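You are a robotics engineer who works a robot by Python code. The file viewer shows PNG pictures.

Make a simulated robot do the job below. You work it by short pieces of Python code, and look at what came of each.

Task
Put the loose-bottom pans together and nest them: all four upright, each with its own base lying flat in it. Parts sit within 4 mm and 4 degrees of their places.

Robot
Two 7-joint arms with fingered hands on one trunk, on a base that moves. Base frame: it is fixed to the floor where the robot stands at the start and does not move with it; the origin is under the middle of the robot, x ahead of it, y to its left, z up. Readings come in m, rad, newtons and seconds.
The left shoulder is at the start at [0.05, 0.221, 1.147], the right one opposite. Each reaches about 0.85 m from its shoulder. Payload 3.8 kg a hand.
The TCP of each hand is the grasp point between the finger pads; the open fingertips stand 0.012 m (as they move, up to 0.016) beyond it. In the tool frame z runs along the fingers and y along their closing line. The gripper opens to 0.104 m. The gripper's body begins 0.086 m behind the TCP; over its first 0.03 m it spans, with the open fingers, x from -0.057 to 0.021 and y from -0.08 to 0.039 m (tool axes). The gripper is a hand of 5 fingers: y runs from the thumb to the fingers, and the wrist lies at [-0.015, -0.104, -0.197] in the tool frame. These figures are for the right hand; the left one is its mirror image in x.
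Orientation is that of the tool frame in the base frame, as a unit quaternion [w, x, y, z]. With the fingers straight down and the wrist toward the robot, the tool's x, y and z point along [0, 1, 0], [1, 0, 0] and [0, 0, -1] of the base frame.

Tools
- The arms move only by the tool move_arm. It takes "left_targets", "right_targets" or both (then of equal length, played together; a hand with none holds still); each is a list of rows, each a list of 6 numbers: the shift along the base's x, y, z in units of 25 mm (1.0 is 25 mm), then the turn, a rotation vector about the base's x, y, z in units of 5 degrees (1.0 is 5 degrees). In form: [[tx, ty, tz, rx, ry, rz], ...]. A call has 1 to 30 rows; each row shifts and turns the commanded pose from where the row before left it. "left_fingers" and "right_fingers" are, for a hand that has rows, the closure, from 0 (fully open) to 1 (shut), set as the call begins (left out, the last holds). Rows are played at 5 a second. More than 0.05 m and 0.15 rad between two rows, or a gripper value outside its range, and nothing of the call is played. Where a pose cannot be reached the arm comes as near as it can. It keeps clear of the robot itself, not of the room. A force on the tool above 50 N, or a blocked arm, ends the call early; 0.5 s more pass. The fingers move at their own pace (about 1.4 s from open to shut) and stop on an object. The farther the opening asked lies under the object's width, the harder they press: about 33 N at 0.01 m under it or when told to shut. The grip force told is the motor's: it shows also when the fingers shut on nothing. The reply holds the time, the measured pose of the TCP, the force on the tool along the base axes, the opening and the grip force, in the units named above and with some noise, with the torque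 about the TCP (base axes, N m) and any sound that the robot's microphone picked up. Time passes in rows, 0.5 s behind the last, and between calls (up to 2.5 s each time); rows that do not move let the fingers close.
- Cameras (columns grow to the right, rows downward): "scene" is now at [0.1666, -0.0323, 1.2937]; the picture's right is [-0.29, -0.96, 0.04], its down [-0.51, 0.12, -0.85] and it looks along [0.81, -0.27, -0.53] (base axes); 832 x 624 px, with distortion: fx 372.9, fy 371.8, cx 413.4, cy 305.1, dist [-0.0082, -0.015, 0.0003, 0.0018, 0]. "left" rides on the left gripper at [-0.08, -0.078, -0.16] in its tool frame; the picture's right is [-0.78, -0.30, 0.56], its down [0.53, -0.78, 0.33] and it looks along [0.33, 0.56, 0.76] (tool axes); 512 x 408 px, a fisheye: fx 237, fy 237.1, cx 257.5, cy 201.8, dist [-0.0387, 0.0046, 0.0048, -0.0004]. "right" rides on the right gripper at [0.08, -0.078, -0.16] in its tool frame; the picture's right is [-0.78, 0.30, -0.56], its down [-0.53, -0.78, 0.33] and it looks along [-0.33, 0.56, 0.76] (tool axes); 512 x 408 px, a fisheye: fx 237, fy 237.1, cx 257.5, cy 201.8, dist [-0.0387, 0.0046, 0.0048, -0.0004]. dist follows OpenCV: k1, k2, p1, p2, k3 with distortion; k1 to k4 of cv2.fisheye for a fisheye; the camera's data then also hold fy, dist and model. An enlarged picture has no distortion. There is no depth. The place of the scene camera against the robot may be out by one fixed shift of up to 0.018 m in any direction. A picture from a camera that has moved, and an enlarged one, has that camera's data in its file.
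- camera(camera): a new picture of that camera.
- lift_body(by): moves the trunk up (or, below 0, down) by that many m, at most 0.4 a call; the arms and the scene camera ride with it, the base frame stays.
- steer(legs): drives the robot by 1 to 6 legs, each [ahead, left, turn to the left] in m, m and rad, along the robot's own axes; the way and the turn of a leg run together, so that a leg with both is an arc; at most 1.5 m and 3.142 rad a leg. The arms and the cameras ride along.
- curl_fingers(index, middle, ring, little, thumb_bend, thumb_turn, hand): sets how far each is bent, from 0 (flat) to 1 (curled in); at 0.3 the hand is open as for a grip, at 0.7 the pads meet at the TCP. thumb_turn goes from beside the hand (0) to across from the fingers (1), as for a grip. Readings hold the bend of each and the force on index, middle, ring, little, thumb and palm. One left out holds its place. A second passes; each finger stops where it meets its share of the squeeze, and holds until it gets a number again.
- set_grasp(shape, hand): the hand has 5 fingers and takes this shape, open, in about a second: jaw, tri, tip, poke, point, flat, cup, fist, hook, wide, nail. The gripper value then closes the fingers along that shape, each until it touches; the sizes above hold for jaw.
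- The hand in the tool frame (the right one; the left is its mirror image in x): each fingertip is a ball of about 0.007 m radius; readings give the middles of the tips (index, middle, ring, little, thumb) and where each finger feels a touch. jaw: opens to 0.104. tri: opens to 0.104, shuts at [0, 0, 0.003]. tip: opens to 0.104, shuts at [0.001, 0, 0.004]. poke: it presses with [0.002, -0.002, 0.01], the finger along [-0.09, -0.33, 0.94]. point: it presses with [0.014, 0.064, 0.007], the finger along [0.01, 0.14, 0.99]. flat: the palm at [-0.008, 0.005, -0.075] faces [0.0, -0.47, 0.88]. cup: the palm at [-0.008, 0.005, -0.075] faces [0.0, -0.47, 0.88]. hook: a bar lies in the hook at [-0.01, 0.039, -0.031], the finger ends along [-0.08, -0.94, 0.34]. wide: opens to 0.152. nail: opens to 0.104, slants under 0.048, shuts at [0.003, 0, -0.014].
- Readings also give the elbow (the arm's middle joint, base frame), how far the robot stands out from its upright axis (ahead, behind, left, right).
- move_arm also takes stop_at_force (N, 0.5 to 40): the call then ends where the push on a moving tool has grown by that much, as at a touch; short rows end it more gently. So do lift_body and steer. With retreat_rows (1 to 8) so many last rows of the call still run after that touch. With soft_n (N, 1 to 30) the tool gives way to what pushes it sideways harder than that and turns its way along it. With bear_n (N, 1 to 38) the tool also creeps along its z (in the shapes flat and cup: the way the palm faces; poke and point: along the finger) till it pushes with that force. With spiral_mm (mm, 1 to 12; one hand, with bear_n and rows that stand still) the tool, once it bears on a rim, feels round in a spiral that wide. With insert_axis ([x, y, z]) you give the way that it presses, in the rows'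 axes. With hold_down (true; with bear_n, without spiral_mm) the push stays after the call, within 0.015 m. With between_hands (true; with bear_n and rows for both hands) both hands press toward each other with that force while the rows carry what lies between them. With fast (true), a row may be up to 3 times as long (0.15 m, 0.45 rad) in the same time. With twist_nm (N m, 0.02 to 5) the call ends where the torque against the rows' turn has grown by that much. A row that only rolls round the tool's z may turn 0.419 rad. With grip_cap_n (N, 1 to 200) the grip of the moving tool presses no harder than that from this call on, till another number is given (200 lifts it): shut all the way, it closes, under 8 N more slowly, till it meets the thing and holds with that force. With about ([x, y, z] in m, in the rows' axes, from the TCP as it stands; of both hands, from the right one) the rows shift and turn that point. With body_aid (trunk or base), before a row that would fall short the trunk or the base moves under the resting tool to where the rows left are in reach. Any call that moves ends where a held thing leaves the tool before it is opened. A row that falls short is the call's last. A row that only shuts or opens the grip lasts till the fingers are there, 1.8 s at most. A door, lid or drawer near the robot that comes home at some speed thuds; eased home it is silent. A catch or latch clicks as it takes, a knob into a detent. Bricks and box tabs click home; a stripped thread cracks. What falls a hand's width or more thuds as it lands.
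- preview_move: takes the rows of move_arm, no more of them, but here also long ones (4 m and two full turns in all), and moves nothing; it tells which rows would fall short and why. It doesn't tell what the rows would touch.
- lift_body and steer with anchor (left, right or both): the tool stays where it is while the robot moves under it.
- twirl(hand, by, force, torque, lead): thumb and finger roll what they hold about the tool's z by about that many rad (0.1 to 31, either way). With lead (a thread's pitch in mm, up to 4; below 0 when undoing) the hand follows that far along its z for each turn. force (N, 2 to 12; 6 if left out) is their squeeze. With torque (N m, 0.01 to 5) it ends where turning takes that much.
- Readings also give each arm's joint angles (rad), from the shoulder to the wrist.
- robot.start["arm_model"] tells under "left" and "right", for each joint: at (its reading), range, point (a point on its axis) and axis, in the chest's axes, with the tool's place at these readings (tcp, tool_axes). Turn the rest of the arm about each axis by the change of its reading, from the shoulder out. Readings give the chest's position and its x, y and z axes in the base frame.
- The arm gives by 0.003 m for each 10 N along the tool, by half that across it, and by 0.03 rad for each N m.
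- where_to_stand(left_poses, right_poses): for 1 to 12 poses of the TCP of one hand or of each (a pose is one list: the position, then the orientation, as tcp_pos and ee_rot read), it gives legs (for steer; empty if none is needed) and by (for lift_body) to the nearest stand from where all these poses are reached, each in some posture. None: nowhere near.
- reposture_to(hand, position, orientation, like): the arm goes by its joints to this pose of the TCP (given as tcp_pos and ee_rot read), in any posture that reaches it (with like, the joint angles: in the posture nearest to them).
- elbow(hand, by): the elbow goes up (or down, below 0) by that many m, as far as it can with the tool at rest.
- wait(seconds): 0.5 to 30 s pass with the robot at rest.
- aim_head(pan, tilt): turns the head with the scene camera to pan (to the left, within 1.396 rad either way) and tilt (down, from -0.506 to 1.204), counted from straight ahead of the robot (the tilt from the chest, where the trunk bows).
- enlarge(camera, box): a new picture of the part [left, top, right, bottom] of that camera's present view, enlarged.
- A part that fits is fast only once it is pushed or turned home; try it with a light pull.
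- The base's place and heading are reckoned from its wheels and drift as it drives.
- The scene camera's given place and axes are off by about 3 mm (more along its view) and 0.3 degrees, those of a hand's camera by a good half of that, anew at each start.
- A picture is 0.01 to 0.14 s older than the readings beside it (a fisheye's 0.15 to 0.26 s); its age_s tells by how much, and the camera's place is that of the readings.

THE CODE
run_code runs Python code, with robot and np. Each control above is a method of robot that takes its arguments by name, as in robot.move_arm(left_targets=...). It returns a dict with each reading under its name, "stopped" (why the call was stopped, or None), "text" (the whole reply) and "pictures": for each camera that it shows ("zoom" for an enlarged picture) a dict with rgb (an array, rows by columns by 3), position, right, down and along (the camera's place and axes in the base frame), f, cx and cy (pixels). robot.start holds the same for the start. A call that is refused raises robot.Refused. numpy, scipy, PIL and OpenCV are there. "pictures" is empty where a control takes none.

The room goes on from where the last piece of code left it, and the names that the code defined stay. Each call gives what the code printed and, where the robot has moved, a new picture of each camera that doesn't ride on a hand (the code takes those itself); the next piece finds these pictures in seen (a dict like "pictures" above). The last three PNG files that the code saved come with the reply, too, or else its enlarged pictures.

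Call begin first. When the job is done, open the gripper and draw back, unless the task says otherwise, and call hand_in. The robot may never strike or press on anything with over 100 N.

Request:
begin()

```text
The code runs in /workdir/runs/start0.
t: 0.0
left_tcp_pos: [0.5501, 0.0752, 1.243]
left_ee_rot: [0.0, 0.708, 0.707, 0.0]
left_ft_force: [0.4, 0.1, 0.2]
left_wrist_torque: [0.0, 0.0, 0.04]
left_width: 0.1036
left_grip_force: 0.0
left_shape: jaw
left_bend: [0.3, 0.3, 0.3, 0.3, 0.3, 0.97]
left_finger forces: [0.0, 0.0, 0.1, 0.1, 0.0, 0.1]
left_fingertips: [[-0.0065, 0.0583, 0.0034], [0.0116, 0.0587, 0.0042], [0.0286, 0.0594, -0.0004], [0.0432, 0.057, -0.0194], [0.0003, -0.0588, 0.0022]]
left_joint angles: [1.894, 0.353, -0.904, 1.424, 1.031, -1.946, 0.819]
left_elbow: [0.3234, 0.299, 1.217]
right_tcp_pos: [0.4012, -0.3163, 1.2281]
right_ee_rot: [0.002, 0.707, 0.707, 0.0]
right_ft_force: [0.3, 0.0, -0.5]
right_wrist_torque: [-0.03, -0.02, -0.01]
right_width: 0.1037
right_grip_force: 0.1
right_shape: jaw
right_bend: [0.3, 0.3, 0.3, 0.3, 0.3, 0.97]
right_finger forces: [0.0, 0.0, 0.0, 0.0, 0.1, 0.0]
right_fingertips: [[0.0067, 0.0589, 0.0034], [-0.0108, 0.0591, 0.0042], [-0.0289, 0.0593, 0.0001], [-0.0428, 0.0569, -0.0186], [0.0, -0.0586, 0.0019]]
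right_joint angles: [1.625, 1.19, -0.499, 1.997, -1.662, 2.011, -2.496]
right_elbow: [0.1731, -0.4892, 1.1605]
trunk travel left (down, up): [-0.225, 0.231]
robot x, y, heading: [-0.0009, -0.002, 0.001]
stands out: [0.626, 0.316, 0.379, 0.564]
chest position: [0.0101, -0.001, 1.1528]
chest axes: [[0.99, 0.0, -0.1411], [0.0, 1.0, 0.0001], [0.1411, -0.0001, 0.99]]
head pan, tilt: [-0.3, 0.417]
at 0 s; pictures: scene
```

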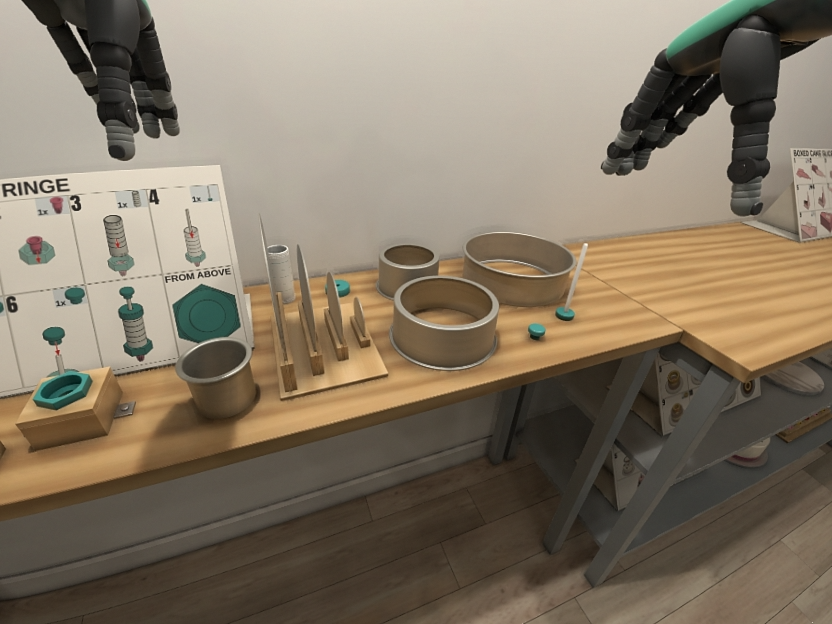

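```python
print(robot.start.keys())
print({k:v for k,v in robot.start['pictures']['scene'].items() if k!='rgb'})
print(robot.start['arm_model'])
from PIL import Image
for i,b in enumerate([[160,200,420,420],[360,200,620,400]]):
    r=robot.enlarge(camera='scene',box=b)
    print(r['text'])
    Image.fromarray(r['pictures']['zoom']['rgb']).save(f'z{i}.png')
```

```text
dict_keys(['stopped', 'text', 't', 'left_tcp_pos', 'left_ee_rot', 'left_ft_force', 'left_wrist_torque', 'left_width', 'left_grip_force', 'left_shape', 'left_bend', 'left_finger forces', 'left_fingertips', 'left_joint angles', 'left_elbow', 'right_tcp_pos', 'right_ee_rot', 'right_ft_force', 'right_wrist_torque', 'right_width', 'right_grip_force', 'right_shape', 'right_bend', 'right_finger forces', 'right_fingertips', 'right_joint angles', 'right_elbow', 'trunk travel left (down, up)', 'robot x, y, heading', 'stands out', 'chest position', 'chest axes', 'head pan, tilt', 'pictures', 'arm_model'])
{'position': array([ 0.1666, -0.0323,  1.2937]), 'right': array([-0.2925, -0.9554,  0.0416]), 'down': array([-0.5128,  0.12  , -0.8501]), 'along': array([ 0.8072, -0.27  , -0.525 ]), 'f': 372.9, 'cx': 413.4, 'cy': 305.1, 'fy': 371.8, 'dist': array([-0.0082, -0.015 ,  0.0003,  0.0018,  0.    ]), 'model': 'radial', 'age_s': 0.051}
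{'left': {'at': [1.89455, 0.35203, -0.90373, 1.42401, 1.03097, -1.94604, 0.81821], 'range': [[-1.15192, 2.96706], [-0.40143, 2.56563], [-2.56563, 2.56563], [0.03491, 2.51327], [-2.86234, 2.86234], [-2.00713, 2.00713], [-3.00197, 3.00197]], 'point': [[0.0397, 0.1522, 0.0002], [0.0397, 0.2212, 0.0002], [0.1176, 0.2514, 0.0264], [0.3013, 0.3001, 0.1074], [0.3469, 0.2421, 0.1876], [0.3891, 0.0906, 0.3458], [0.4281, 0.0906, 0.307]], 'axis': [[0.0, -1.0, 0.0001], [-0.3183, 0.0001, 0.948], [-0.8899, -0.3448, -0.2988], [0.4523, -0.5808, -0.6768], [-0.1892, 0.6791, -0.7093], [-0.5152, -0.6836, -0.517], [-0.7084, 0.0, 0.7058]], 'slides': [False, False, False, False, False, False, False], 'tcp': [0.5204, 0.0756, 0.1653], 'tool_axes': [[0.0, 1.0, -0.0001], [0.99, 0.0, 0.141], [0.141, -0.0001, -0.99]]}, 'right': {'at': [1.62438, 1.19014, -0.49934, 1.99613, -1.66103, 2.00992, -2.49582], 'range': [[-1.15192, 2.96706], [-0.40143, 2.56563], [-2.56563, 2.56563], [0.03491, 2.51327], [-2.86234, 2.86234], [-2.00713, 2.00713], [-3.00197, 3.00197]], 'point': [[0.0397, -0.152, 0.0002], [0.0397, -0.221, 0.0002], [0.0722, -0.3024, 0.002], [0.1597, -0.4869, 0.0327], [0.1964, -0.4525, 0.1295], [0.2429, -0.3309, 0.3106], [0.2819, -0.331, 0.2719]], 'axis': [[0.0, -1.0, 0.0001], [0.0539, -0.0001, -0.9985], [0.371, -0.9284, 0.0201], [-0.8397, -0.3262, 0.4342], [0.2082, 0.5451, 0.8121], [-0.4238, 0.7986, -0.4274], [0.7093, -0.0008, -0.7049]], 'slides': [False, False, False, False, False, False, False], 'tcp': [0.3743, -0.3161, 0.1302], 'tool_axes': [[0.0005, 1.0, -0.0006], [0.9898, -0.0004, 0.1423], [0.1423, -0.0007, -0.9898]]}}
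2.81 times; it has an f, cx and cy of its own
3.12 times; it has an f, cx and cy of its own
at 0 s; pictures: z0.png, z1.png
```

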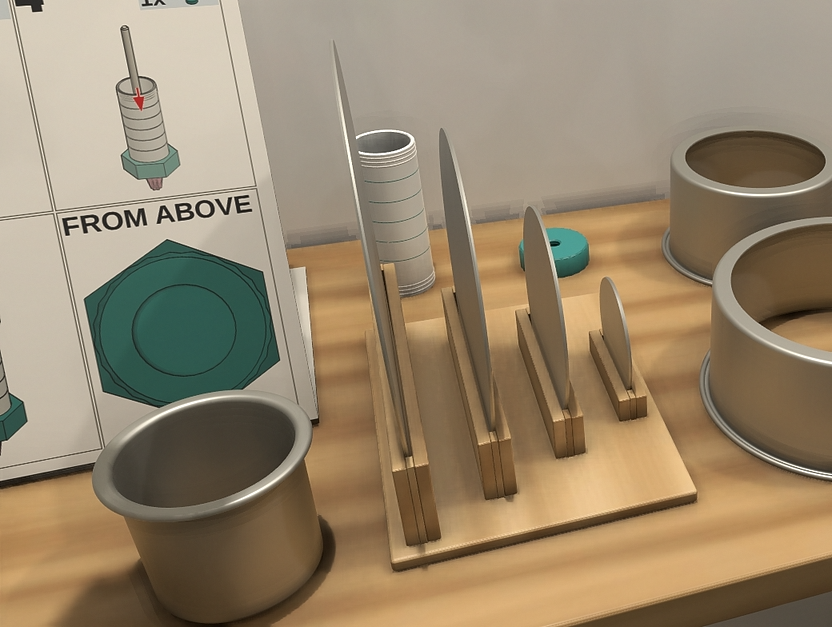

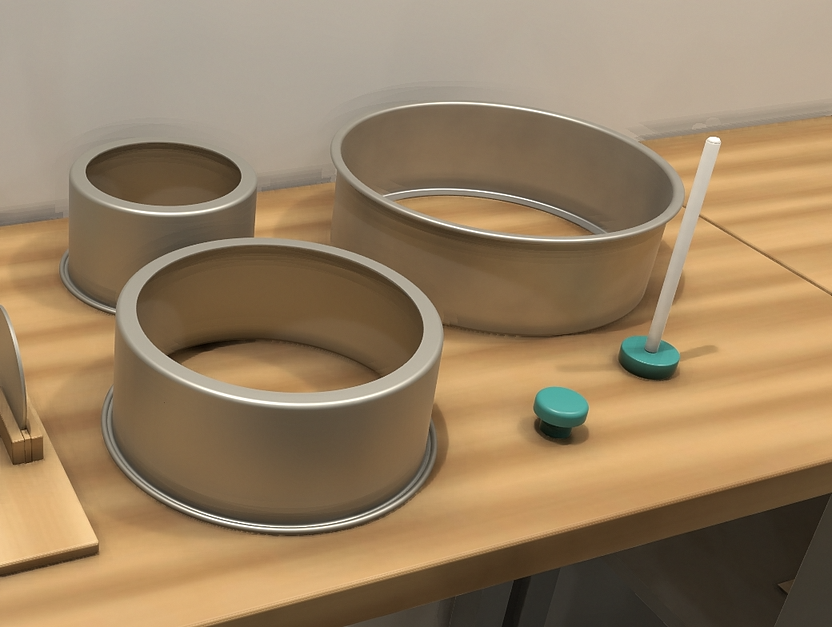

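```python
import cv2, pickle
from scipy.spatial.transform import Rotation as Rot
from scipy.optimize import least_squares
np.set_printoptions(precision=4,suppress=True,linewidth=160)
def camR(p): 
    M=np.array([p['right'],p['down'],p['along']]).T
    u,s,v=np.linalg.svd(M); return u@v
def K(p): return np.array([[p['f'],0,p['cx']],[0,p.get('fy',p['f']),p['cy']],[0,0,1.]])
def proj(p,X):
    X=np.atleast_2d(np.array(X,float)); Y=(X-p['position'])@camR(p)
    m=p.get('model',None)
    if m is None or p.get('dist') is None:
        return np.c_[p['f']*Y[:,0]/Y[:,2]+p['cx'],p.get('fy',p['f'])*Y[:,1]/Y[:,2]+p['cy']]
    if m=='radial':
        return cv2.projectPoints(Y.reshape(-1,1,3),np.zeros(3),np.zeros(3),K(p),np.array(p['dist'],float))[0].reshape(-1,2)
    r=np.hypot(Y[:,0],Y[:,1]); th=np.arctan2(r,Y[:,2]); d=p['dist']
    td=th*(1+d[0]*th**2+d[1]*th**4+d[2]*th**6+d[3]*th**8); s=td/np.maximum(r,1e-12)
    return np.c_[p['f']*Y[:,0]*s+p['cx'],p['fy']*Y[:,1]*s+p['cy']]
def ray(p,uv):
    uv=np.atleast_2d(np.array(uv,float)); m=p.get('model',None)
    if m is None or p.get('dist') is None:
        d=np.c_[(uv[:,0]-p['cx'])/p['f'],(uv[:,1]-p['cy'])/p.get('fy',p['f']),np.ones(len(uv))]
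    elif m=='radial':
        n=cv2.undistortPoints(uv.reshape(-1,1,2),K(p),np.array(p['dist'],float)).reshape(-1,2); d=np.c_[n,np.ones(len(n))]
    else:
        x=(uv[:,0]-p['cx'])/p['f'];y=(uv[:,1]-p['cy'])/p['fy'];td=np.hypot(x,y);th=td.copy();k=p['dist']
        for _ in range(20): th=td/(1+k[0]*th**2+k[1]*th**4+k[2]*th**6+k[3]*th**8)
        s=np.sin(th)/np.maximum(td,1e-12); d=np.c_[x*s,y*s,np.cos(th)]
    d=d@camR(p).T
    return d/np.linalg.norm(d,axis=1,keepdims=True)
def onz(p,uv,z):
    d=ray(p,uv); t=(z-p['position'][2])/d[:,2]; return p['position']+d*t[:,None]
def tri(obs):
    A=np.zeros((3,3));b=np.zeros(3)
    for p,uv in obs:
        d=ray(p,uv)[0];M=np.eye(3)-np.outer(d,d);A+=M;b+=M@p['position']
    X=np.linalg.solve(A,b)
    return X,[ (proj(p,X)[0]-np.array(uv)).round(1) for p,uv in obs]
def save(p,name,scale=1):
    im=Image.fromarray(p['rgb'])
    if scale!=1: im=im.resize((int(im.width*scale),int(im.height*scale)),Image.LANCZOS)
    im.save(name)
def cam(c):
    return robot.camera(camera=c)['pictures'][c]
def zoom(c,box):
    return robot.enlarge(camera=c,box=[int(x) for x in box])['pictures']['zoom']
S0=robot.start['pictures']['scene']
L0=cam('left');R0=cam('right')
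save(L0,'l.png',1.6);save(R0,'r.png',1.6)
print({k:v for k,v in R0.items() if k!='rgb'})
z=zoom('scene',[360,200,620,400]);print({k:v for k,v in z.items() if k!='rgb'})
```

```text
{'position': array([ 0.3221, -0.2362,  1.387 ]), 'right': array([ 0.2944, -0.7757,  0.5582]), 'down': array([-0.7767, -0.5345, -0.3332]), 'along': array([ 0.5568, -0.3355, -0.7599]), 'f': 237.0, 'cx': 257.5, 'cy': 201.8, 'fy': 237.1, 'dist': array([-0.0387,  0.0046,  0.0048, -0.0004]), 'model': 'fisheye', 'age_s': 0.218}
{'position': array([ 0.1666, -0.0323,  1.2937]), 'right': array([-0.2925, -0.9554,  0.0416]), 'down': array([-0.5128,  0.12  , -0.8501]), 'along': array([ 0.8072, -0.27  , -0.525 ]), 'f': 1161.8, 'cx': 176.8, 'cy': 329.7, 'age_s': 0.051}
at 0 s; pictures: l.png, r.png
```

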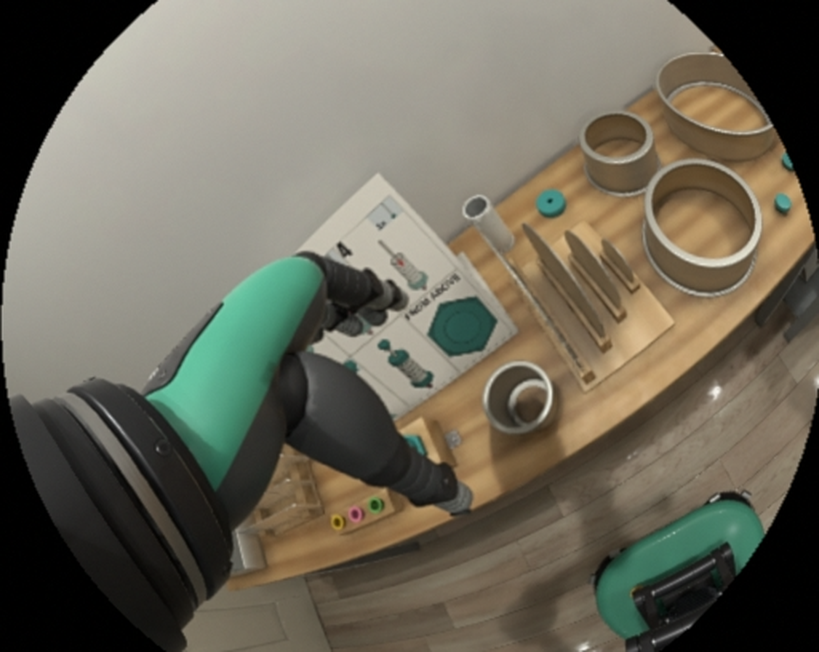

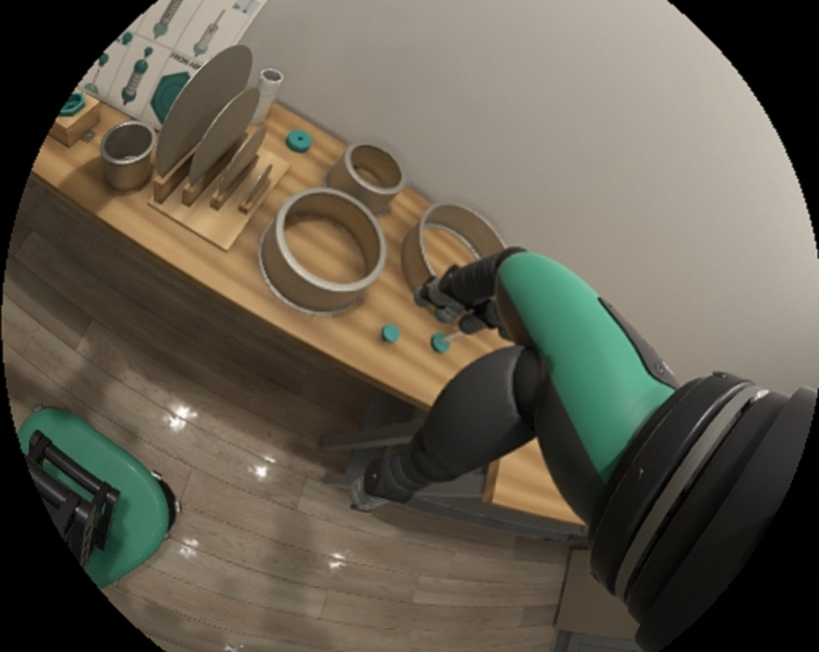

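```python
def s(u,v,k=1.6): return ((u+.5)/k-.5,(v+.5)/k-.5)
print('cap',tri([(L0,s(551,201)),(R0,s(298,139)),(S0,(341,286))]))
print('rackFR',tri([(L0,s(674,320)),(R0,s(229,248)),(S0,(387,374))]))
print('rackFL',tri([(L0,s(586,387)),(R0,s(149,202)),(S0,(281,398))]))
print('knob',tri([(L0,s(783,203)),(R0,s(390,332)),(S0,(537,329))]))
print('barrel',tri([(L0,s(476,207)),(R0,s(270,76)),(S0,(277,249))]))
print('r4',tri([(L0,s(518,397)),(R0,s(128,141)),(S0,(214,360))]))
print('r2',tri([(L0,s(702,213)),(R0,s(330,240)),(S0,(446,301))]))
print('r3',tri([(L0,s(617,138)),(R0,s(373,168)),(S0,(408,256))]))
```

```text
cap (array([ 0.8701, -0.0991,  0.9111]), [array([0.6, 0.7]), array([0.9, 1. ]), array([-2.3, -1.4])])
rackFR (array([ 0.602 , -0.1383,  0.8923]), [array([-1. ,  0.2]), array([-0.3,  2.3]), array([-0.6, -2.7])])
rackFL (array([0.5927, 0.0198, 0.8877]), [array([-1.6,  1.6]), array([0.4, 1.1]), array([ 1.5, -2.2])])
knob (array([ 0.6253, -0.4168,  0.9138]), [array([ 0.4, -0.7]), array([-0.,  2.]), array([-3.1, -0.9])])
barrel (array([0.8671, 0.0108, 1.0038]), [array([-0.4,  1. ]), array([ 0.4, -0. ]), array([ 0.6, -0.4])])
r4 (array([0.6117, 0.0958, 0.9587]), [array([-1.7,  0.5]), array([-0.6,  1.3]), array([ 2.2, -1.8])])
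r2 (array([ 0.6731, -0.2568,  0.9622]), [array([ 1.4, -1. ]), array([ 0.2, -0.3]), array([-2.1,  1.3])])
r3 (array([ 0.8546, -0.2452,  0.9704]), [array([-0.1, -0.1]), array([-0.1,  0.1]), array([ 0.1, -0.1])])
at 0 s; pictures: none, as the robot has not moved
```

```python
r=robot.aim_head(pan=0,tilt=1.1); A=r['pictures']['scene'] if r['pictures'] else cam('scene'); save(A,'a.png')
r=robot.aim_head(pan=-1.0,tilt=0.6); B=r['pictures']['scene'] if r['pictures'] else cam('scene'); save(B,'b.png')
r=robot.aim_head(pan=0.7,tilt=0.5); C=r['pictures']['scene'] if r['pictures'] else cam('scene'); save(C,'c.png')
r=robot.aim_head(pan=-0.35,tilt=0.45); print(r['text'])
```

```text
t: 7.0
left_tcp_pos: [0.5501, 0.0752, 1.243]
left_ee_rot: [0.0, 0.708, 0.707, 0.0]
left_ft_force: [0.5, 0.1, -0.3]
left_wrist_torque: [0.01, -0.05, 0.0]
left_width: 0.1036
left_grip_force: 0.2
left_shape: jaw
left_bend: [0.3, 0.3, 0.3, 0.3, 0.3, 0.97]
left_finger forces: [0.0, 0.1, 0.1, 0.1, 0.0, 0.0]
left_fingertips: [[-0.0065, 0.0583, 0.0034], [0.0116, 0.0587, 0.0042], [0.0286, 0.0594, -0.0004], [0.0432, 0.057, -0.0194], [0.0003, -0.0588, 0.0022]]
left_joint angles: [1.894, 0.353, -0.904, 1.424, 1.031, -1.946, 0.819]
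left_elbow: [0.3234, 0.299, 1.217]
right_tcp_pos: [0.4012, -0.3163, 1.2281]
right_ee_rot: [0.002, 0.707, 0.707, 0.0]
right_ft_force: [-0.4, 0.4, 0.3]
right_wrist_torque: [0.0, 0.0, 0.01]
right_width: 0.1037
right_grip_force: 0.0
right_shape: jaw
right_bend: [0.3, 0.3, 0.3, 0.3, 0.3, 0.97]
right_finger forces: [0.0, 0.1, 0.1, 0.0, 0.0, 0.0]
right_fingertips: [[0.0067, 0.0589, 0.0034], [-0.0108, 0.0591, 0.0042], [-0.0289, 0.0593, 0.0001], [-0.0428, 0.0569, -0.0186], [0.0, -0.0586, 0.0019]]
right_joint angles: [1.625, 1.19, -0.499, 1.997, -1.662, 2.011, -2.496]
right_elbow: [0.1731, -0.4892, 1.1605]
trunk travel left (down, up): [-0.225, 0.231]
robot x, y, heading: [-0.0009, -0.002, 0.001]
stands out: [0.626, 0.316, 0.379, 0.564]
chest position: [0.0101, -0.001, 1.1528]
chest axes: [[0.99, 0.0, -0.1411], [0.0, 1.0, 0.0001], [0.1411, -0.0001, 0.99]]
head pan, tilt: [-0.351, 0.452]
at 7 s; pictures: scene, a.png, b.png, c.png
```

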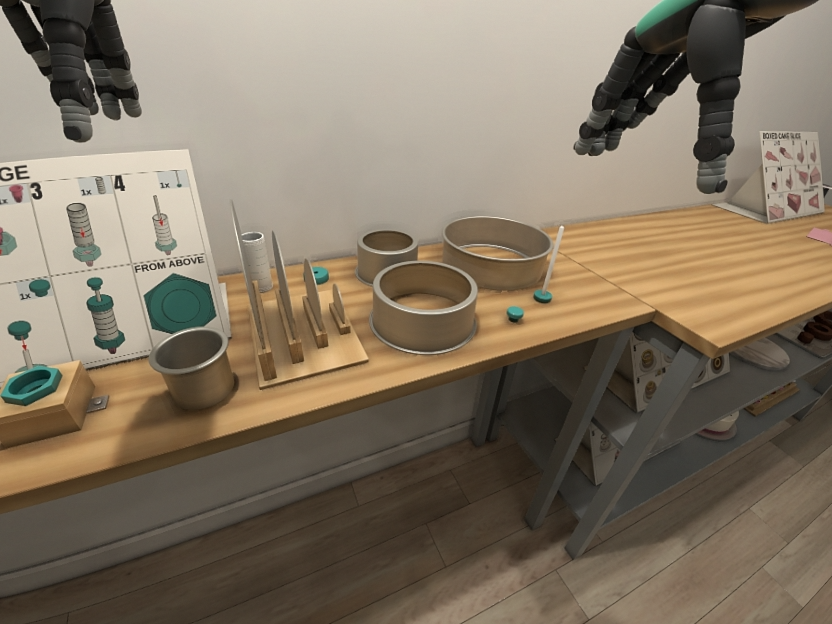

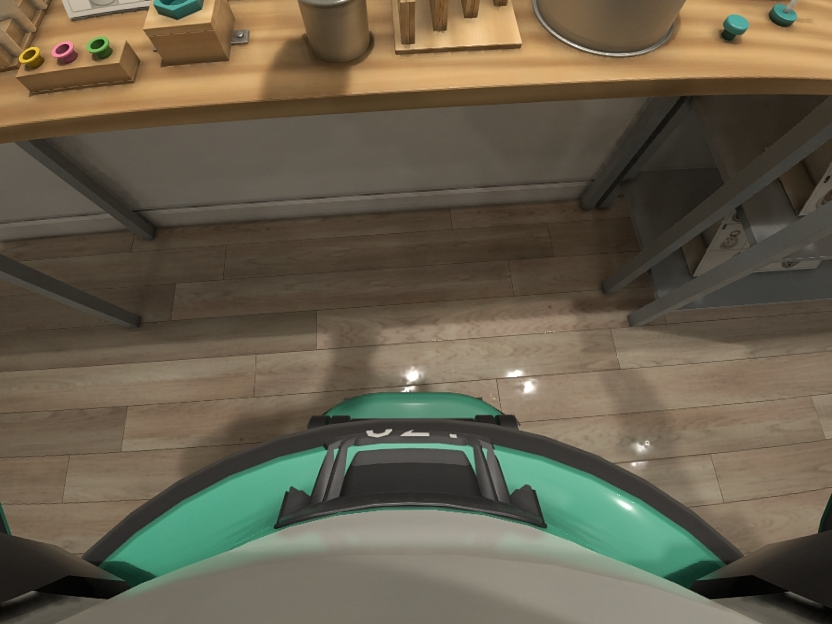

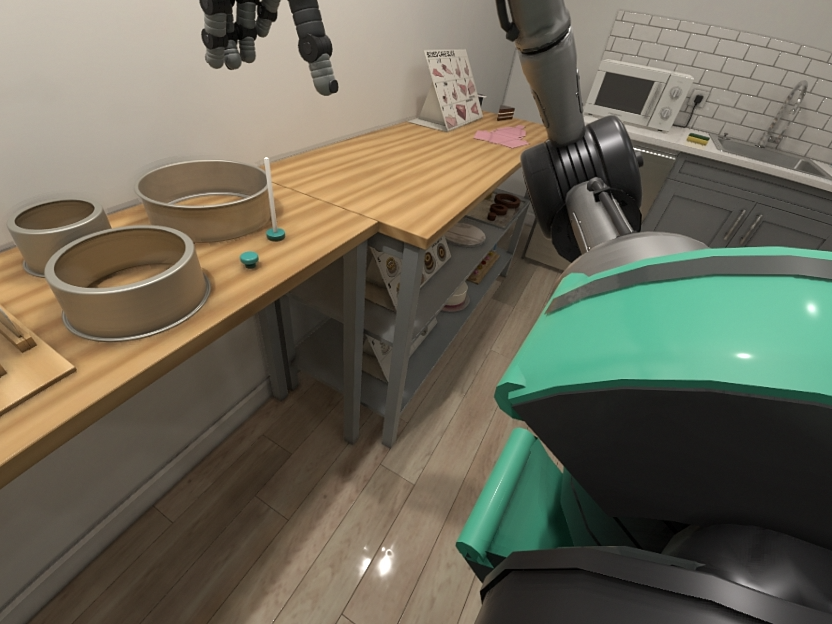

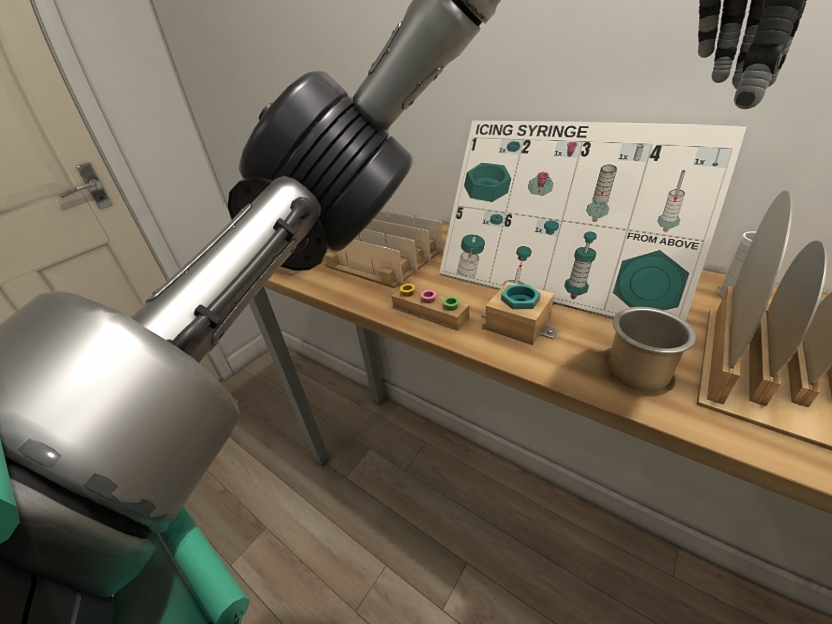

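```python
S1=seen['scene']
zt=0.885
print('edge',onz(A,[(10,127),(200,100),(416,83),(600,79),(800,79)],zt))
print('edge',onz(S0,[(10,503),(300,423),(680,331),(750,375)],zt))
print('back',onz(S0,[(255,286),(360,270),(450,260),(600,242)],zt))
print('base front',onz(A,[(415,393),(320,418),(515,418)],0.25),onz(A,[(415,393)],0.35))
print('legs',onz(A,[(138,325),(606,290),(633,323),(590,207),(150,238)],0))
print('plunger',onz(S0,[(566,314)],0.895),tri([(S0,(585,244)),(B,(267,157)),(R0,s(470,328))]))
```

```text
edge [[ 0.4866  0.514   0.885 ]
 [ 0.5174  0.2662  0.885 ]
 [ 0.5421 -0.0035  0.885 ]
 [ 0.5505 -0.2372  0.885 ]
 [ 0.5659 -0.5154  0.885 ]]
edge [[ 0.4984  0.3162  0.885 ]
 [ 0.5376 -0.002   0.885 ]
 [ 0.5803 -0.7307  0.885 ]
 [ 0.4448 -0.7384  0.885 ]]
back [[ 0.9518  0.0754  0.885 ]
 [ 0.9806 -0.1632  0.885 ]
 [ 0.989  -0.4023  0.885 ]
 [ 1.0167 -0.9062  0.885 ]]
base front [[ 0.2233 -0.0043  0.25  ]
 [ 0.1609  0.2368  0.25  ]
 [ 0.161  -0.2571  0.25  ]] [[ 0.2133 -0.0039  0.35  ]]
legs [[ 0.4776  0.9595  0.    ]
 [ 0.6068 -0.6851  0.    ]
 [ 0.4842 -0.7582  0.    ]
 [ 0.9516 -0.682   0.    ]
 [ 0.8203  0.9968  0.    ]]
plunger [[ 0.6762 -0.5288  0.895 ]] (array([ 0.583 , -0.4415,  1.0889]), [array([3.7, 1.8]), array([-5.2, -0.3]), array([1. , 0.4])])
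at 7 s; pictures: none, as the robot has not moved
```

```python
r=robot.steer(legs=[[0.0,-0.22,0.0],[0.17,0,0]])
print(r['text'])
r=robot.aim_head(pan=0.0,tilt=0.55)
```

```text
t: 10.6
left_tcp_pos: [0.717, -0.141, 1.2421]
left_ee_rot: [0.001, 0.705, 0.709, 0.001]
left_ft_force: [-0.7, -0.2, -0.3]
left_wrist_torque: [0.01, -0.04, 0.02]
left_width: 0.1036
left_grip_force: 0.1
left_shape: jaw
left_bend: [0.3, 0.3, 0.3, 0.3, 0.3, 0.97]
left_finger forces: [0.0, 0.0, 0.0, 0.0, 0.1, 0.1]
left_fingertips: [[-0.0065, 0.0583, 0.0034], [0.0116, 0.0587, 0.0042], [0.0286, 0.0594, -0.0004], [0.0432, 0.057, -0.0194], [0.0003, -0.0588, 0.0022]]
left_joint angles: [1.894, 0.351, -0.904, 1.424, 1.031, -1.946, 0.819]
left_elbow: [0.4917, 0.0843, 1.2139]
right_tcp_pos: [0.5693, -0.5331, 1.2304]
right_ee_rot: [0.001, 0.706, 0.708, 0.0]
right_ft_force: [0.8, -0.1, -0.2]
right_wrist_torque: [0.02, -0.02, -0.01]
right_width: 0.1037
right_grip_force: 0.1
right_shape: jaw
right_bend: [0.3, 0.3, 0.3, 0.3, 0.3, 0.97]
right_finger forces: [0.0, 0.0, 0.1, 0.0, 0.1, 0.0]
right_fingertips: [[0.0067, 0.0589, 0.0034], [-0.0108, 0.0591, 0.0042], [-0.0289, 0.0593, 0.0001], [-0.0428, 0.0569, -0.0186], [0.0, -0.0586, 0.0019]]
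right_joint angles: [1.625, 1.19, -0.499, 1.997, -1.662, 2.011, -2.496]
right_elbow: [0.3459, -0.7052, 1.1642]
trunk travel left (down, up): [-0.225, 0.231]
robot x, y, heading: [0.1687, -0.2199, 0.0]
stands out: [0.624, 0.36, 0.379, 0.564]
chest position: [0.1776, -0.2193, 1.1529]
chest axes: [[0.9902, 0.0043, -0.1395], [-0.0043, 1.0, 0.0], [0.1395, 0.0006, 0.9902]]
head pan, tilt: [-0.351, 0.452]
at 12 s; pictures: scene
```

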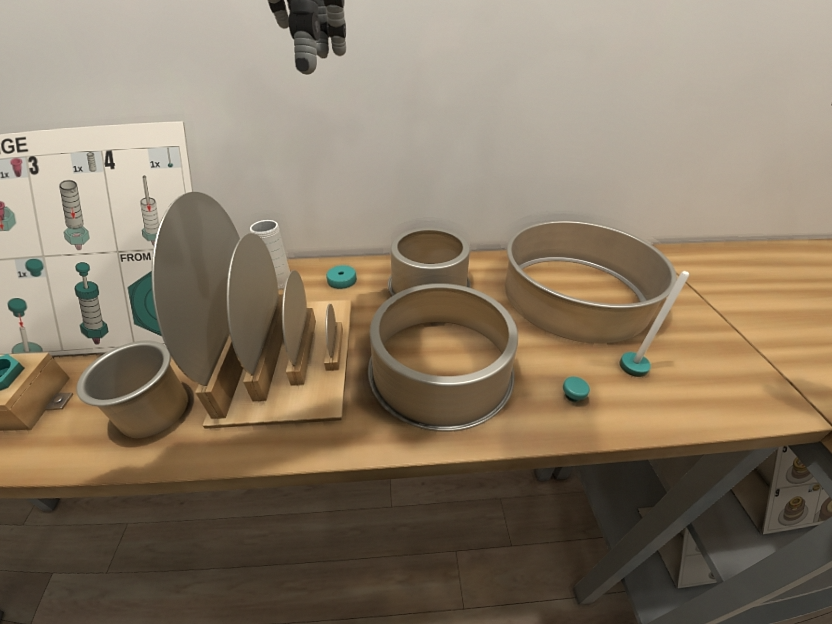

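```python
S2=seen['scene']
Z1=zoom('scene',[490,200,700,358]);Z2=zoom('scene',[300,210,600,435]);Z3=zoom('scene',[60,180,400,440])
save(Z1,'z1.png');save(Z2,'z2.png');save(Z3,'z3.png')
L1=cam('left');R1=cam('right')
```

```text
at 12 s; pictures: z1.png, z2.png, z3.png
```

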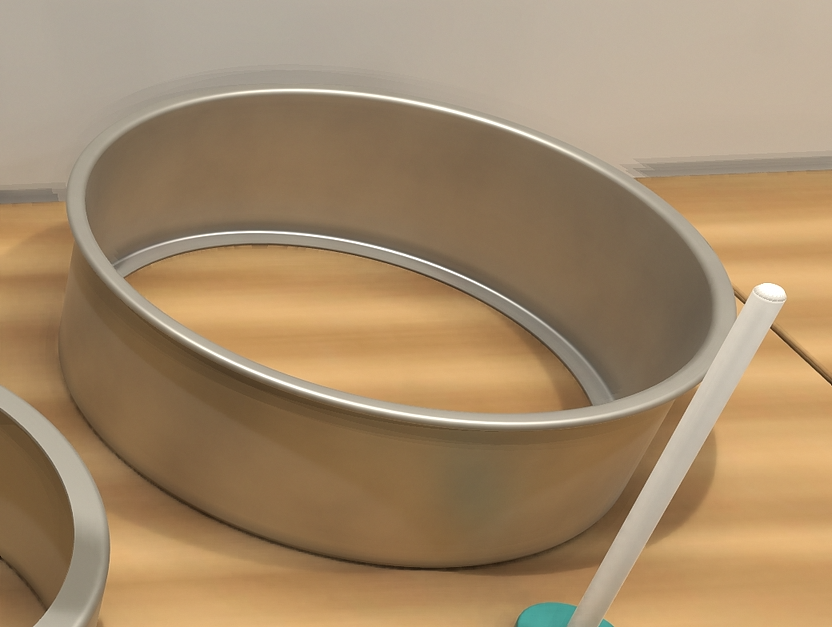

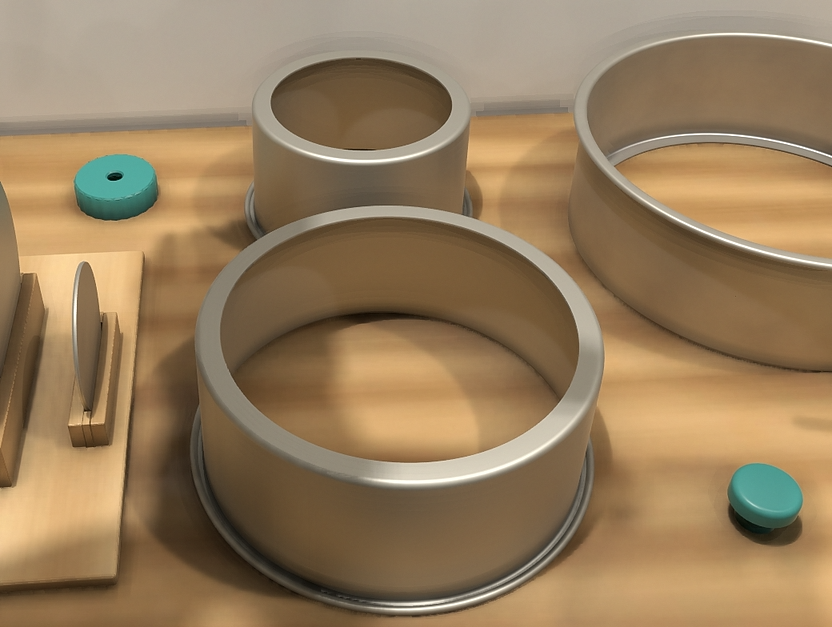

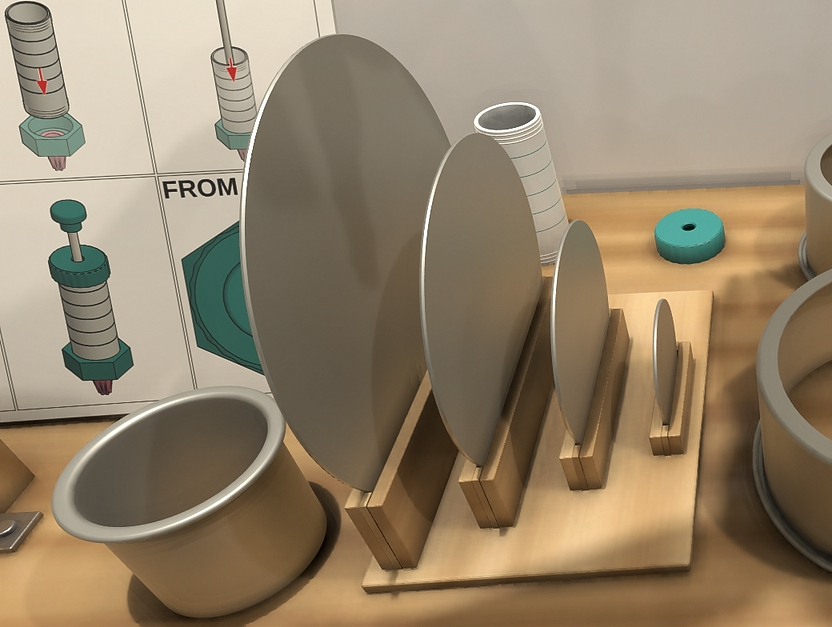

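```python
save(L1,'l.png',2);save(R1,'r.png',2)
```

```text
at 12 s; pictures: l.png, r.png
```

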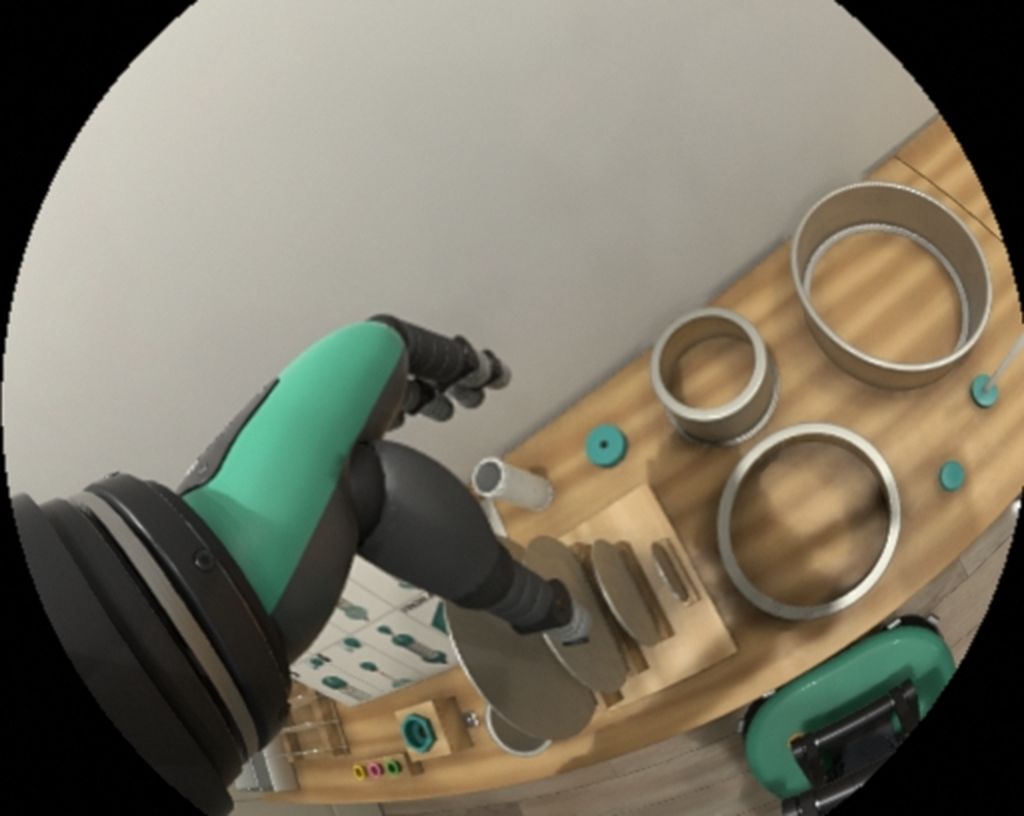

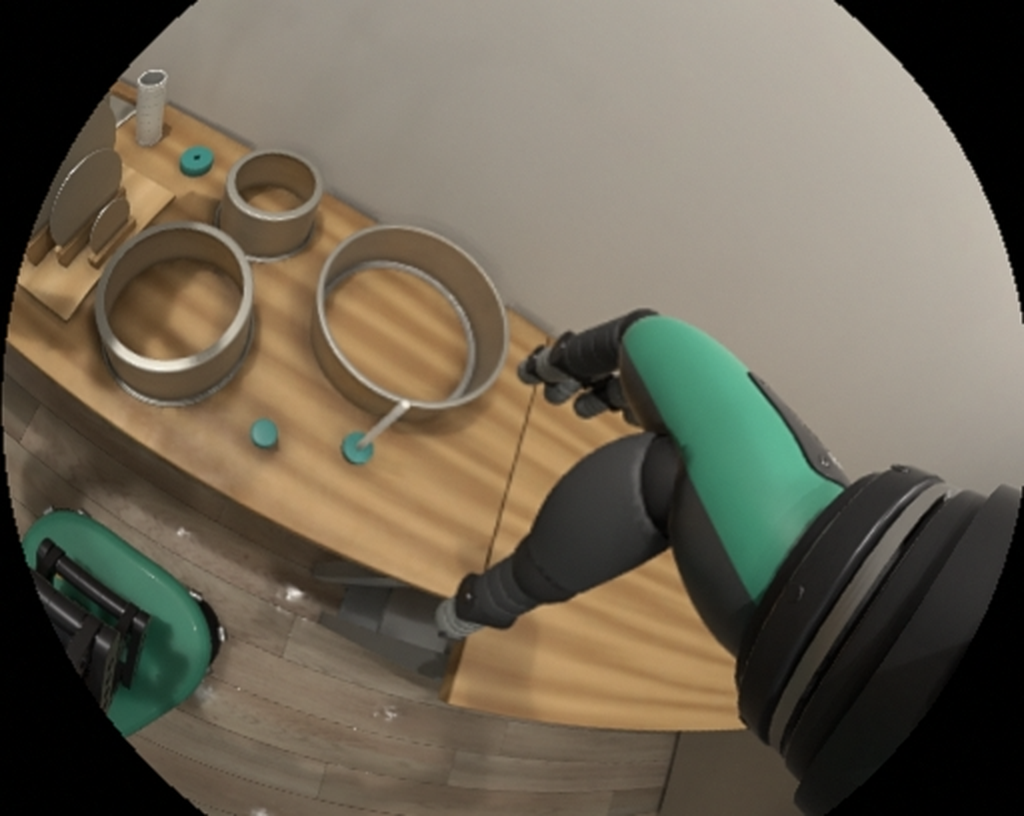

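```python
from scipy import ndimage as ndi
def circ(c,r,n=(0,0,1),N=120,a0=0,a1=360):
    n=np.array(n,float);n/=np.linalg.norm(n)
    u=np.array([1.,0,0]);u=u-n*(u@n)
    if np.linalg.norm(u)<0.3: u=np.array([0,0,1.]);u=u-n*(u@n)
    u/=np.linalg.norm(u);v=np.cross(n,u);a=np.radians(np.linspace(a0,a1,N,endpoint=False))
    return np.array(c)+r*(np.outer(np.cos(a),u)+np.outer(np.sin(a),v))
def overlay(p,curves,name,scale=1,col=[(255,0,0),(0,255,0),(0,128,255),(255,255,0),(255,0,255),(0,255,255)]):
    im=cv2.resize(p['rgb'],None,fx=scale,fy=scale,interpolation=cv2.INTER_CUBIC).copy()
    for i,c in enumerate(curves):
        for q in (proj(p,c)+.5)*scale-.5:
            if np.all(np.abs(q)<5000): cv2.circle(im,(int(round(q[0]*16)),int(round(q[1]*16))),16,col[i%len(col)],-1,cv2.LINE_AA,4)
    if name: Image.fromarray(im).save(name)
    return im
ZL1=zoom('left',[310,80,510,240]);ZL2=zoom('left',[300,150,510,318]);ZR1=zoom('right',[40,60,270,243])
for k,p in dict(ZL1=ZL1,ZL2=ZL2,ZR1=ZR1).items():
    print(k,{a:b for a,b in p.items() if a!='rgb'},p['rgb'].shape); save(p,k+'.png')
```

```text
ZL1 {'position': array([ 0.6412, -0.2217,  1.4018]), 'right': array([-0.2925, -0.7773, -0.5569]), 'down': array([-0.7794,  0.5313, -0.3322]), 'along': array([ 0.5541,  0.3369, -0.7613]), 'f': 209.1, 'cx': 63.4, 'cy': 448.2, 'age_s': 0.183} (512, 512, 3)
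ZL2 {'position': array([ 0.6412, -0.2217,  1.4018]), 'right': array([-0.2925, -0.7773, -0.5569]), 'down': array([-0.7794,  0.5313, -0.3322]), 'along': array([ 0.5541,  0.3369, -0.7613]), 'f': 119.4, 'cx': 255.8, 'cy': 255.8, 'age_s': 0.183} (512, 512, 3)
ZR1 {'position': array([ 0.4936, -0.4533,  1.3887]), 'right': array([ 0.3005, -0.7734,  0.5581]), 'down': array([-0.7739, -0.5398, -0.3313]), 'along': array([ 0.5574, -0.3324, -0.7607]), 'f': 212.3, 'cx': 455.2, 'cy': 455.2, 'age_s': 0.22} (512, 512, 3)
at 12 s; pictures: ZL1.png, ZL2.png, ZR1.png
```

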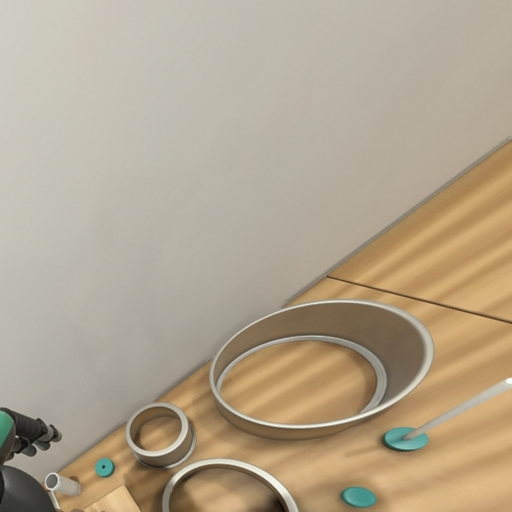

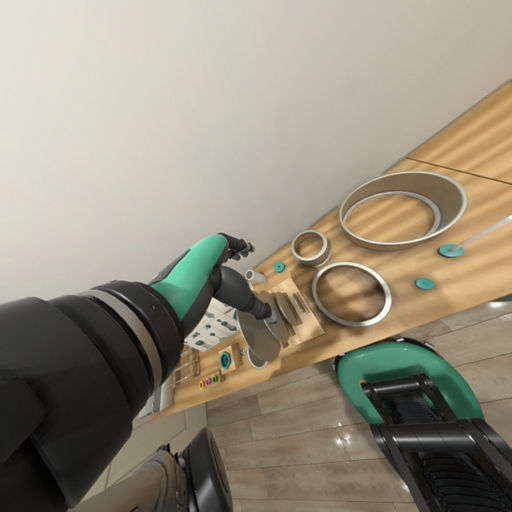

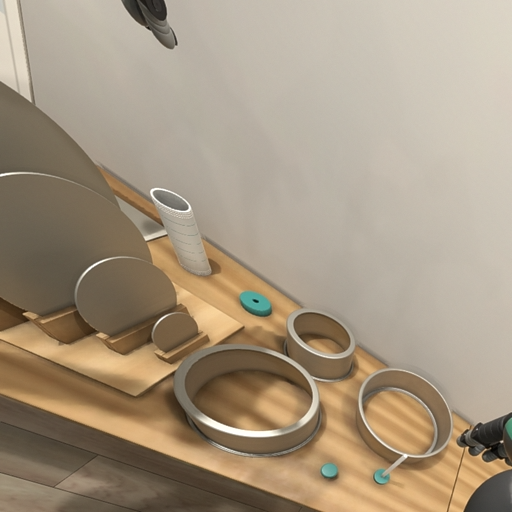

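```python
def shifted(p,d):
    q=dict(p);q['position']=p['position']+np.array(d);return q
def raydist_circle(p,uv,c,r,n=(0,0,1)):
    # signed px distance of uv from the projected circle
    P=proj(p,circ(c,r,n,N=360)); uv=np.atleast_2d(uv)
    D=((uv[:,None,:]-P[None])**2).sum(2); i=D.argmin(1)
    T=P[(i+1)%360]-P[i-1]; T/=np.linalg.norm(T,axis=1,keepdims=True)
    e=uv-P[i]; return e[:,0]*T[:,1]-e[:,1]*T[:,0]
def edges(p,X,w=4,sig=0.8,pol=0,minq=4):
    P=proj(p,X); T=np.gradient(P,axis=0); T/=np.linalg.norm(T,axis=1,keepdims=True)+1e-9; Nn=np.c_[T[:,1],-T[:,0]]
    im=p['rgb'].astype(float); im=np.stack([ndi.gaussian_filter(im[...,k],sig) for k in range(3)],-1)
    ts=np.arange(-w-.5,w+.51,.25); out=[]
    H,W=im.shape[:2]
    for q,nv in zip(P,Nn):
        if not(w+2<q[0]<W-w-2 and w+2<q[1]<H-w-2): continue
        pts=q+ts[:,None]*nv
        v=np.stack([ndi.map_coordinates(im[...,k],[pts[:,1],pts[:,0]],order=1) for k in range(3)],-1)
        g=v[4:]-v[:-4]
        gm=np.linalg.norm(g,axis=1) if pol==0 else pol*g.sum(1)/1.73
        j=gm.argmax()
        if gm[j]>minq and 0<j<len(gm)-1: out.append(q+ts[j+2]*nv)
    return np.array(out).reshape(-1,2)
h=lambda u,v:s(u,v,2)
pts={'cap':[(L1,h(604,444)),(R1,h(197,157)),(Z2,(115,176)),(Z3,(689,227))],
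'knob':[(L1,h(952,475)),(R1,h(264,431)),(Z2,(765,489))],
'rFR':[(L1,h(735,650)),(R1,h(66,318)),(Z2,(116,578)),(Z3,(690,565))],
'rBR':[(L1,h(648,484)),(R1,h(175,197)),(Z2,(144,252)),(Z3,(712,291))],
'barrel':[(L1,h(488,476)),(R1,h(152,77)),(Z3,(507,118))],
'pl':[(R1,h(406,403)),(Z1,(768,291)),(ZL1,(511,381))]}
for k,v in pts.items(): print(k,tri(v), tri([o for o in v if o[0] is L1 or o[0] is R1 or o[0] is ZL1])[0])
```

```text
cap (array([ 0.8827, -0.088 ,  0.9018]), [array([-0.9,  0.5]), array([-0. ,  0.8]), array([ 1., -1.]), array([ 0.7, -1.1])]) [ 0.8775 -0.0929  0.9114]
knob (array([ 0.6306, -0.4155,  0.9101]), [array([ 0.1, -0.4]), array([-0.1,  2.4]), array([-8.1, -7.9])]) [ 0.6315 -0.4129  0.9178]
rFR (array([ 0.5977, -0.1285,  0.8873]), [array([-0.2, -0.1]), array([0.1, 2.7]), array([-3.1, -6.1]), array([-2.9, -4.2])]) [ 0.5989 -0.1316  0.9007]
rBR (array([ 0.8141, -0.1146,  0.8938]), [array([-0.8, -0. ]), array([-0.4,  0.5]), array([ 0.6, -0.4]), array([ 1.8, -0.4])]) [ 0.8117 -0.1177  0.8993]
barrel (array([0.8761, 0.023 , 0.9968]), [array([-1.3,  0.8]), array([0.1, 0.7]), array([ 2.9, -1.1])]) [0.8694 0.0139 1.0066]
pl (array([ 0.676 , -0.5117,  1.0476]), [array([-0.4,  2.6]), array([-17.8,  -7.4]), array([ 3.6, -2.3])]) [ 0.6768 -0.5085  1.0506]
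at 12 s; pictures: none, as the robot has not moved
```

```python
keys=list(pts)
def isscene(p): return any(p is q for q in (Z1,Z2,Z3,S2))
def res(x):
    out=[]
    for i,k in enumerate(keys):
        X=x[3+3*i:6+3*i]
        for p,uv in pts[k]:
            q=shifted(p,x[:3]) if isscene(p) else p
            d=ray(q,uv)[0]; v=X-q['position']; out+=list(np.cross(d,v/np.linalg.norm(v))*1000)
    return np.array(out)
x0=np.r_[0,0,0,np.concatenate([tri(pts[k])[0] for k in keys])]
o=least_squares(res,x0);print(o.x.reshape(-1,3),np.abs(o.fun).max(),o.fun.std())
dS=o.x[:3]
Z1s,Z2s,Z3s=[shifted(p,dS) for p in (Z1,Z2,Z3)]
def fitc(obs,x0,n=(0,0,1),fixz=None):
    f=lambda x:np.concatenate([raydist_circle(p,uv,[x[0],x[1],x[2] if fixz is None else fixz],x[3],n)/p['f']*400 for p,uv in obs])
    o=least_squares(f,x0,loss='soft_l1',f_scale=0.5,x_scale=0.01,diff_step=1e-4);return o.x,o.fun.std()
H=lambda l:np.array([h(*a) for a in l])
print('r2 hole',fitc([(Z2s,[(220,335),(579,352),(400,218),(405,462)]),(L1,H([(731,520),(888,520),(812,436),(808,605)])),(R1,H([(106,305),(243,290),(182,231),(168,358)]))],[.67,-.25,.97,.07]))
print('r2 outer',fitc([(Z2s,[(196,335),(603,358),(395,206),(405,487)]),(L1,H([(719,522),(900,520),(812,424),(808,618)]))],[.67,-.25,.97,.08]))
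print('r3 hole',fitc([(Z2s,[(271,104),(452,105),(361,57),(361,150)]),(L1,H([(660,365),(757,360),(712,316),(708,410)])),(R1,H([(234,186),(315,183),(275,154),(275,213)]))],[.86,-.24,.97,.045]))
print('r3 outer',fitc([(Z2s,[(252,108),(470,108),(361,51),(361,165)]),(L1,H([(651,365),(768,360),(712,308),(708,421)]))],[.86,-.24,.97,.055]))
print('r1 inner rim',fitc([(Z1s,[(85,195),(714,305),(310,95),(520,413),(560,152)]),(L1,H([(799,262),(986,290),(875,186),(905,366)])),(R1,H([(324,300),(504,335),(400,229),(425,403)]))],[.84,-.48,.97,.1]))
print('r1 hole',fitc([(Z1s,[(270,244),(150,262),(400,270),(500,313),(580,385)]),(L1,H([(810,285),(962,310),(872,230)])),(R1,H([(327,305),(468,345),(385,265)]))],[.84,-.48,.89,.1]))
```

```text
[[ 0.0127 -0.0003 -0.0021]
 [ 0.8781 -0.0922  0.9106]
 [ 0.6316 -0.4129  0.9174]
 [ 0.5985 -0.1328  0.8997]
 [ 0.8103 -0.1183  0.9037]
 [ 0.8719  0.0167  1.003 ]
 [ 0.6771 -0.5085  1.0507]] 3.6798103805777416 1.4522484857830906
r2 hole (array([ 0.6774, -0.2533,  0.9706,  0.0754]), np.float64(1.2557296861198504))
r2 outer (array([ 0.6763, -0.253 ,  0.9714,  0.0868]), np.float64(0.5199799785627737))
r3 hole (array([ 0.8632, -0.2443,  0.9735,  0.0516]), np.float64(0.44647957927742427))
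r3 outer (array([ 0.8631, -0.2441,  0.972 ,  0.0624]), np.float64(0.5781175216188716))
r1 inner rim (array([ 0.8302, -0.4816,  0.9737,  0.1123]), np.float64(1.0681342560231921))
r1 hole (array([ 0.8354, -0.484 ,  0.8983,  0.1016]), np.float64(1.2221971146532313))
at 12 s; pictures: none, as the robot has not moved
```

```python
Z4=shifted(zoom('scene',[70,320,220,440]),dS);Z5=shifted(zoom('scene',[220,255,390,410]),dS)
yaw=np.arctan2(-0.1183+0.1328,0.8103-0.5985);print(np.degrees(yaw))
nd=np.array([-np.sin(yaw),np.cos(yaw),0])
S0s=shifted(S0,dS)
D={}
D[1]=fitc([(Z3s,[(340,34),(241,220),(262,370),(320,465),(365,491),(448,140),(275,82),(410,75)]),(ZR1,[(1,81),(60,130),(112,195)]),(L1,H([(447,620),(480,690),(555,741),(597,700)]))],[.70,.0,1.02,.11],nd)
D[2]=fitc([(Z3s,[(474,133),(420,280),(436,400),(474,466),(541,260),(520,180)]),(ZR1,[(20,172),(100,196),(150,255)]),(L1,H([(545,535),(612,692),(628,670)]))],[.70,-.03,1.0,.085],nd)
D[3]=fitc([(Z3s,[(578,220),(552,320),(560,410),(574,445),(608,300)]),(ZR1,[(122,256),(75,295),(176,295),(100,333)]),(L1,H([(600,541),(652,644)]))],[.70,-.07,.96,.06],nd)
D[4]=fitc([(Z3s,[(662,298),(653,360),(664,425),(677,350)]),(ZR1,[(175,311),(152,335),(198,328)]),(L1,H([(656,542),(686,600)]))],[.70,-.1,.94,.035],nd)
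for k in D: print(k,D[k])
save(Z4,'z4.png');save(Z5,'z5.png')
overlay(Z3s,[circ(D[k][0][:3],D[k][0][3],nd) for k in D],'o.png')
```

```text
3.9164046465980578
1 (array([0.6926, 0.0174, 1.0153, 0.1102]), np.float64(1.091203547088758))
2 (array([ 0.6977, -0.0267,  0.9869,  0.0854]), np.float64(0.7759767214638869))
3 (array([ 0.7021, -0.0676,  0.9609,  0.0605]), np.float64(1.3748646893282224))
4 (array([ 0.7062, -0.108 ,  0.9372,  0.036 ]), np.float64(0.3654292719567688))
at 12 s; pictures: z4.png, z5.png, o.png
```

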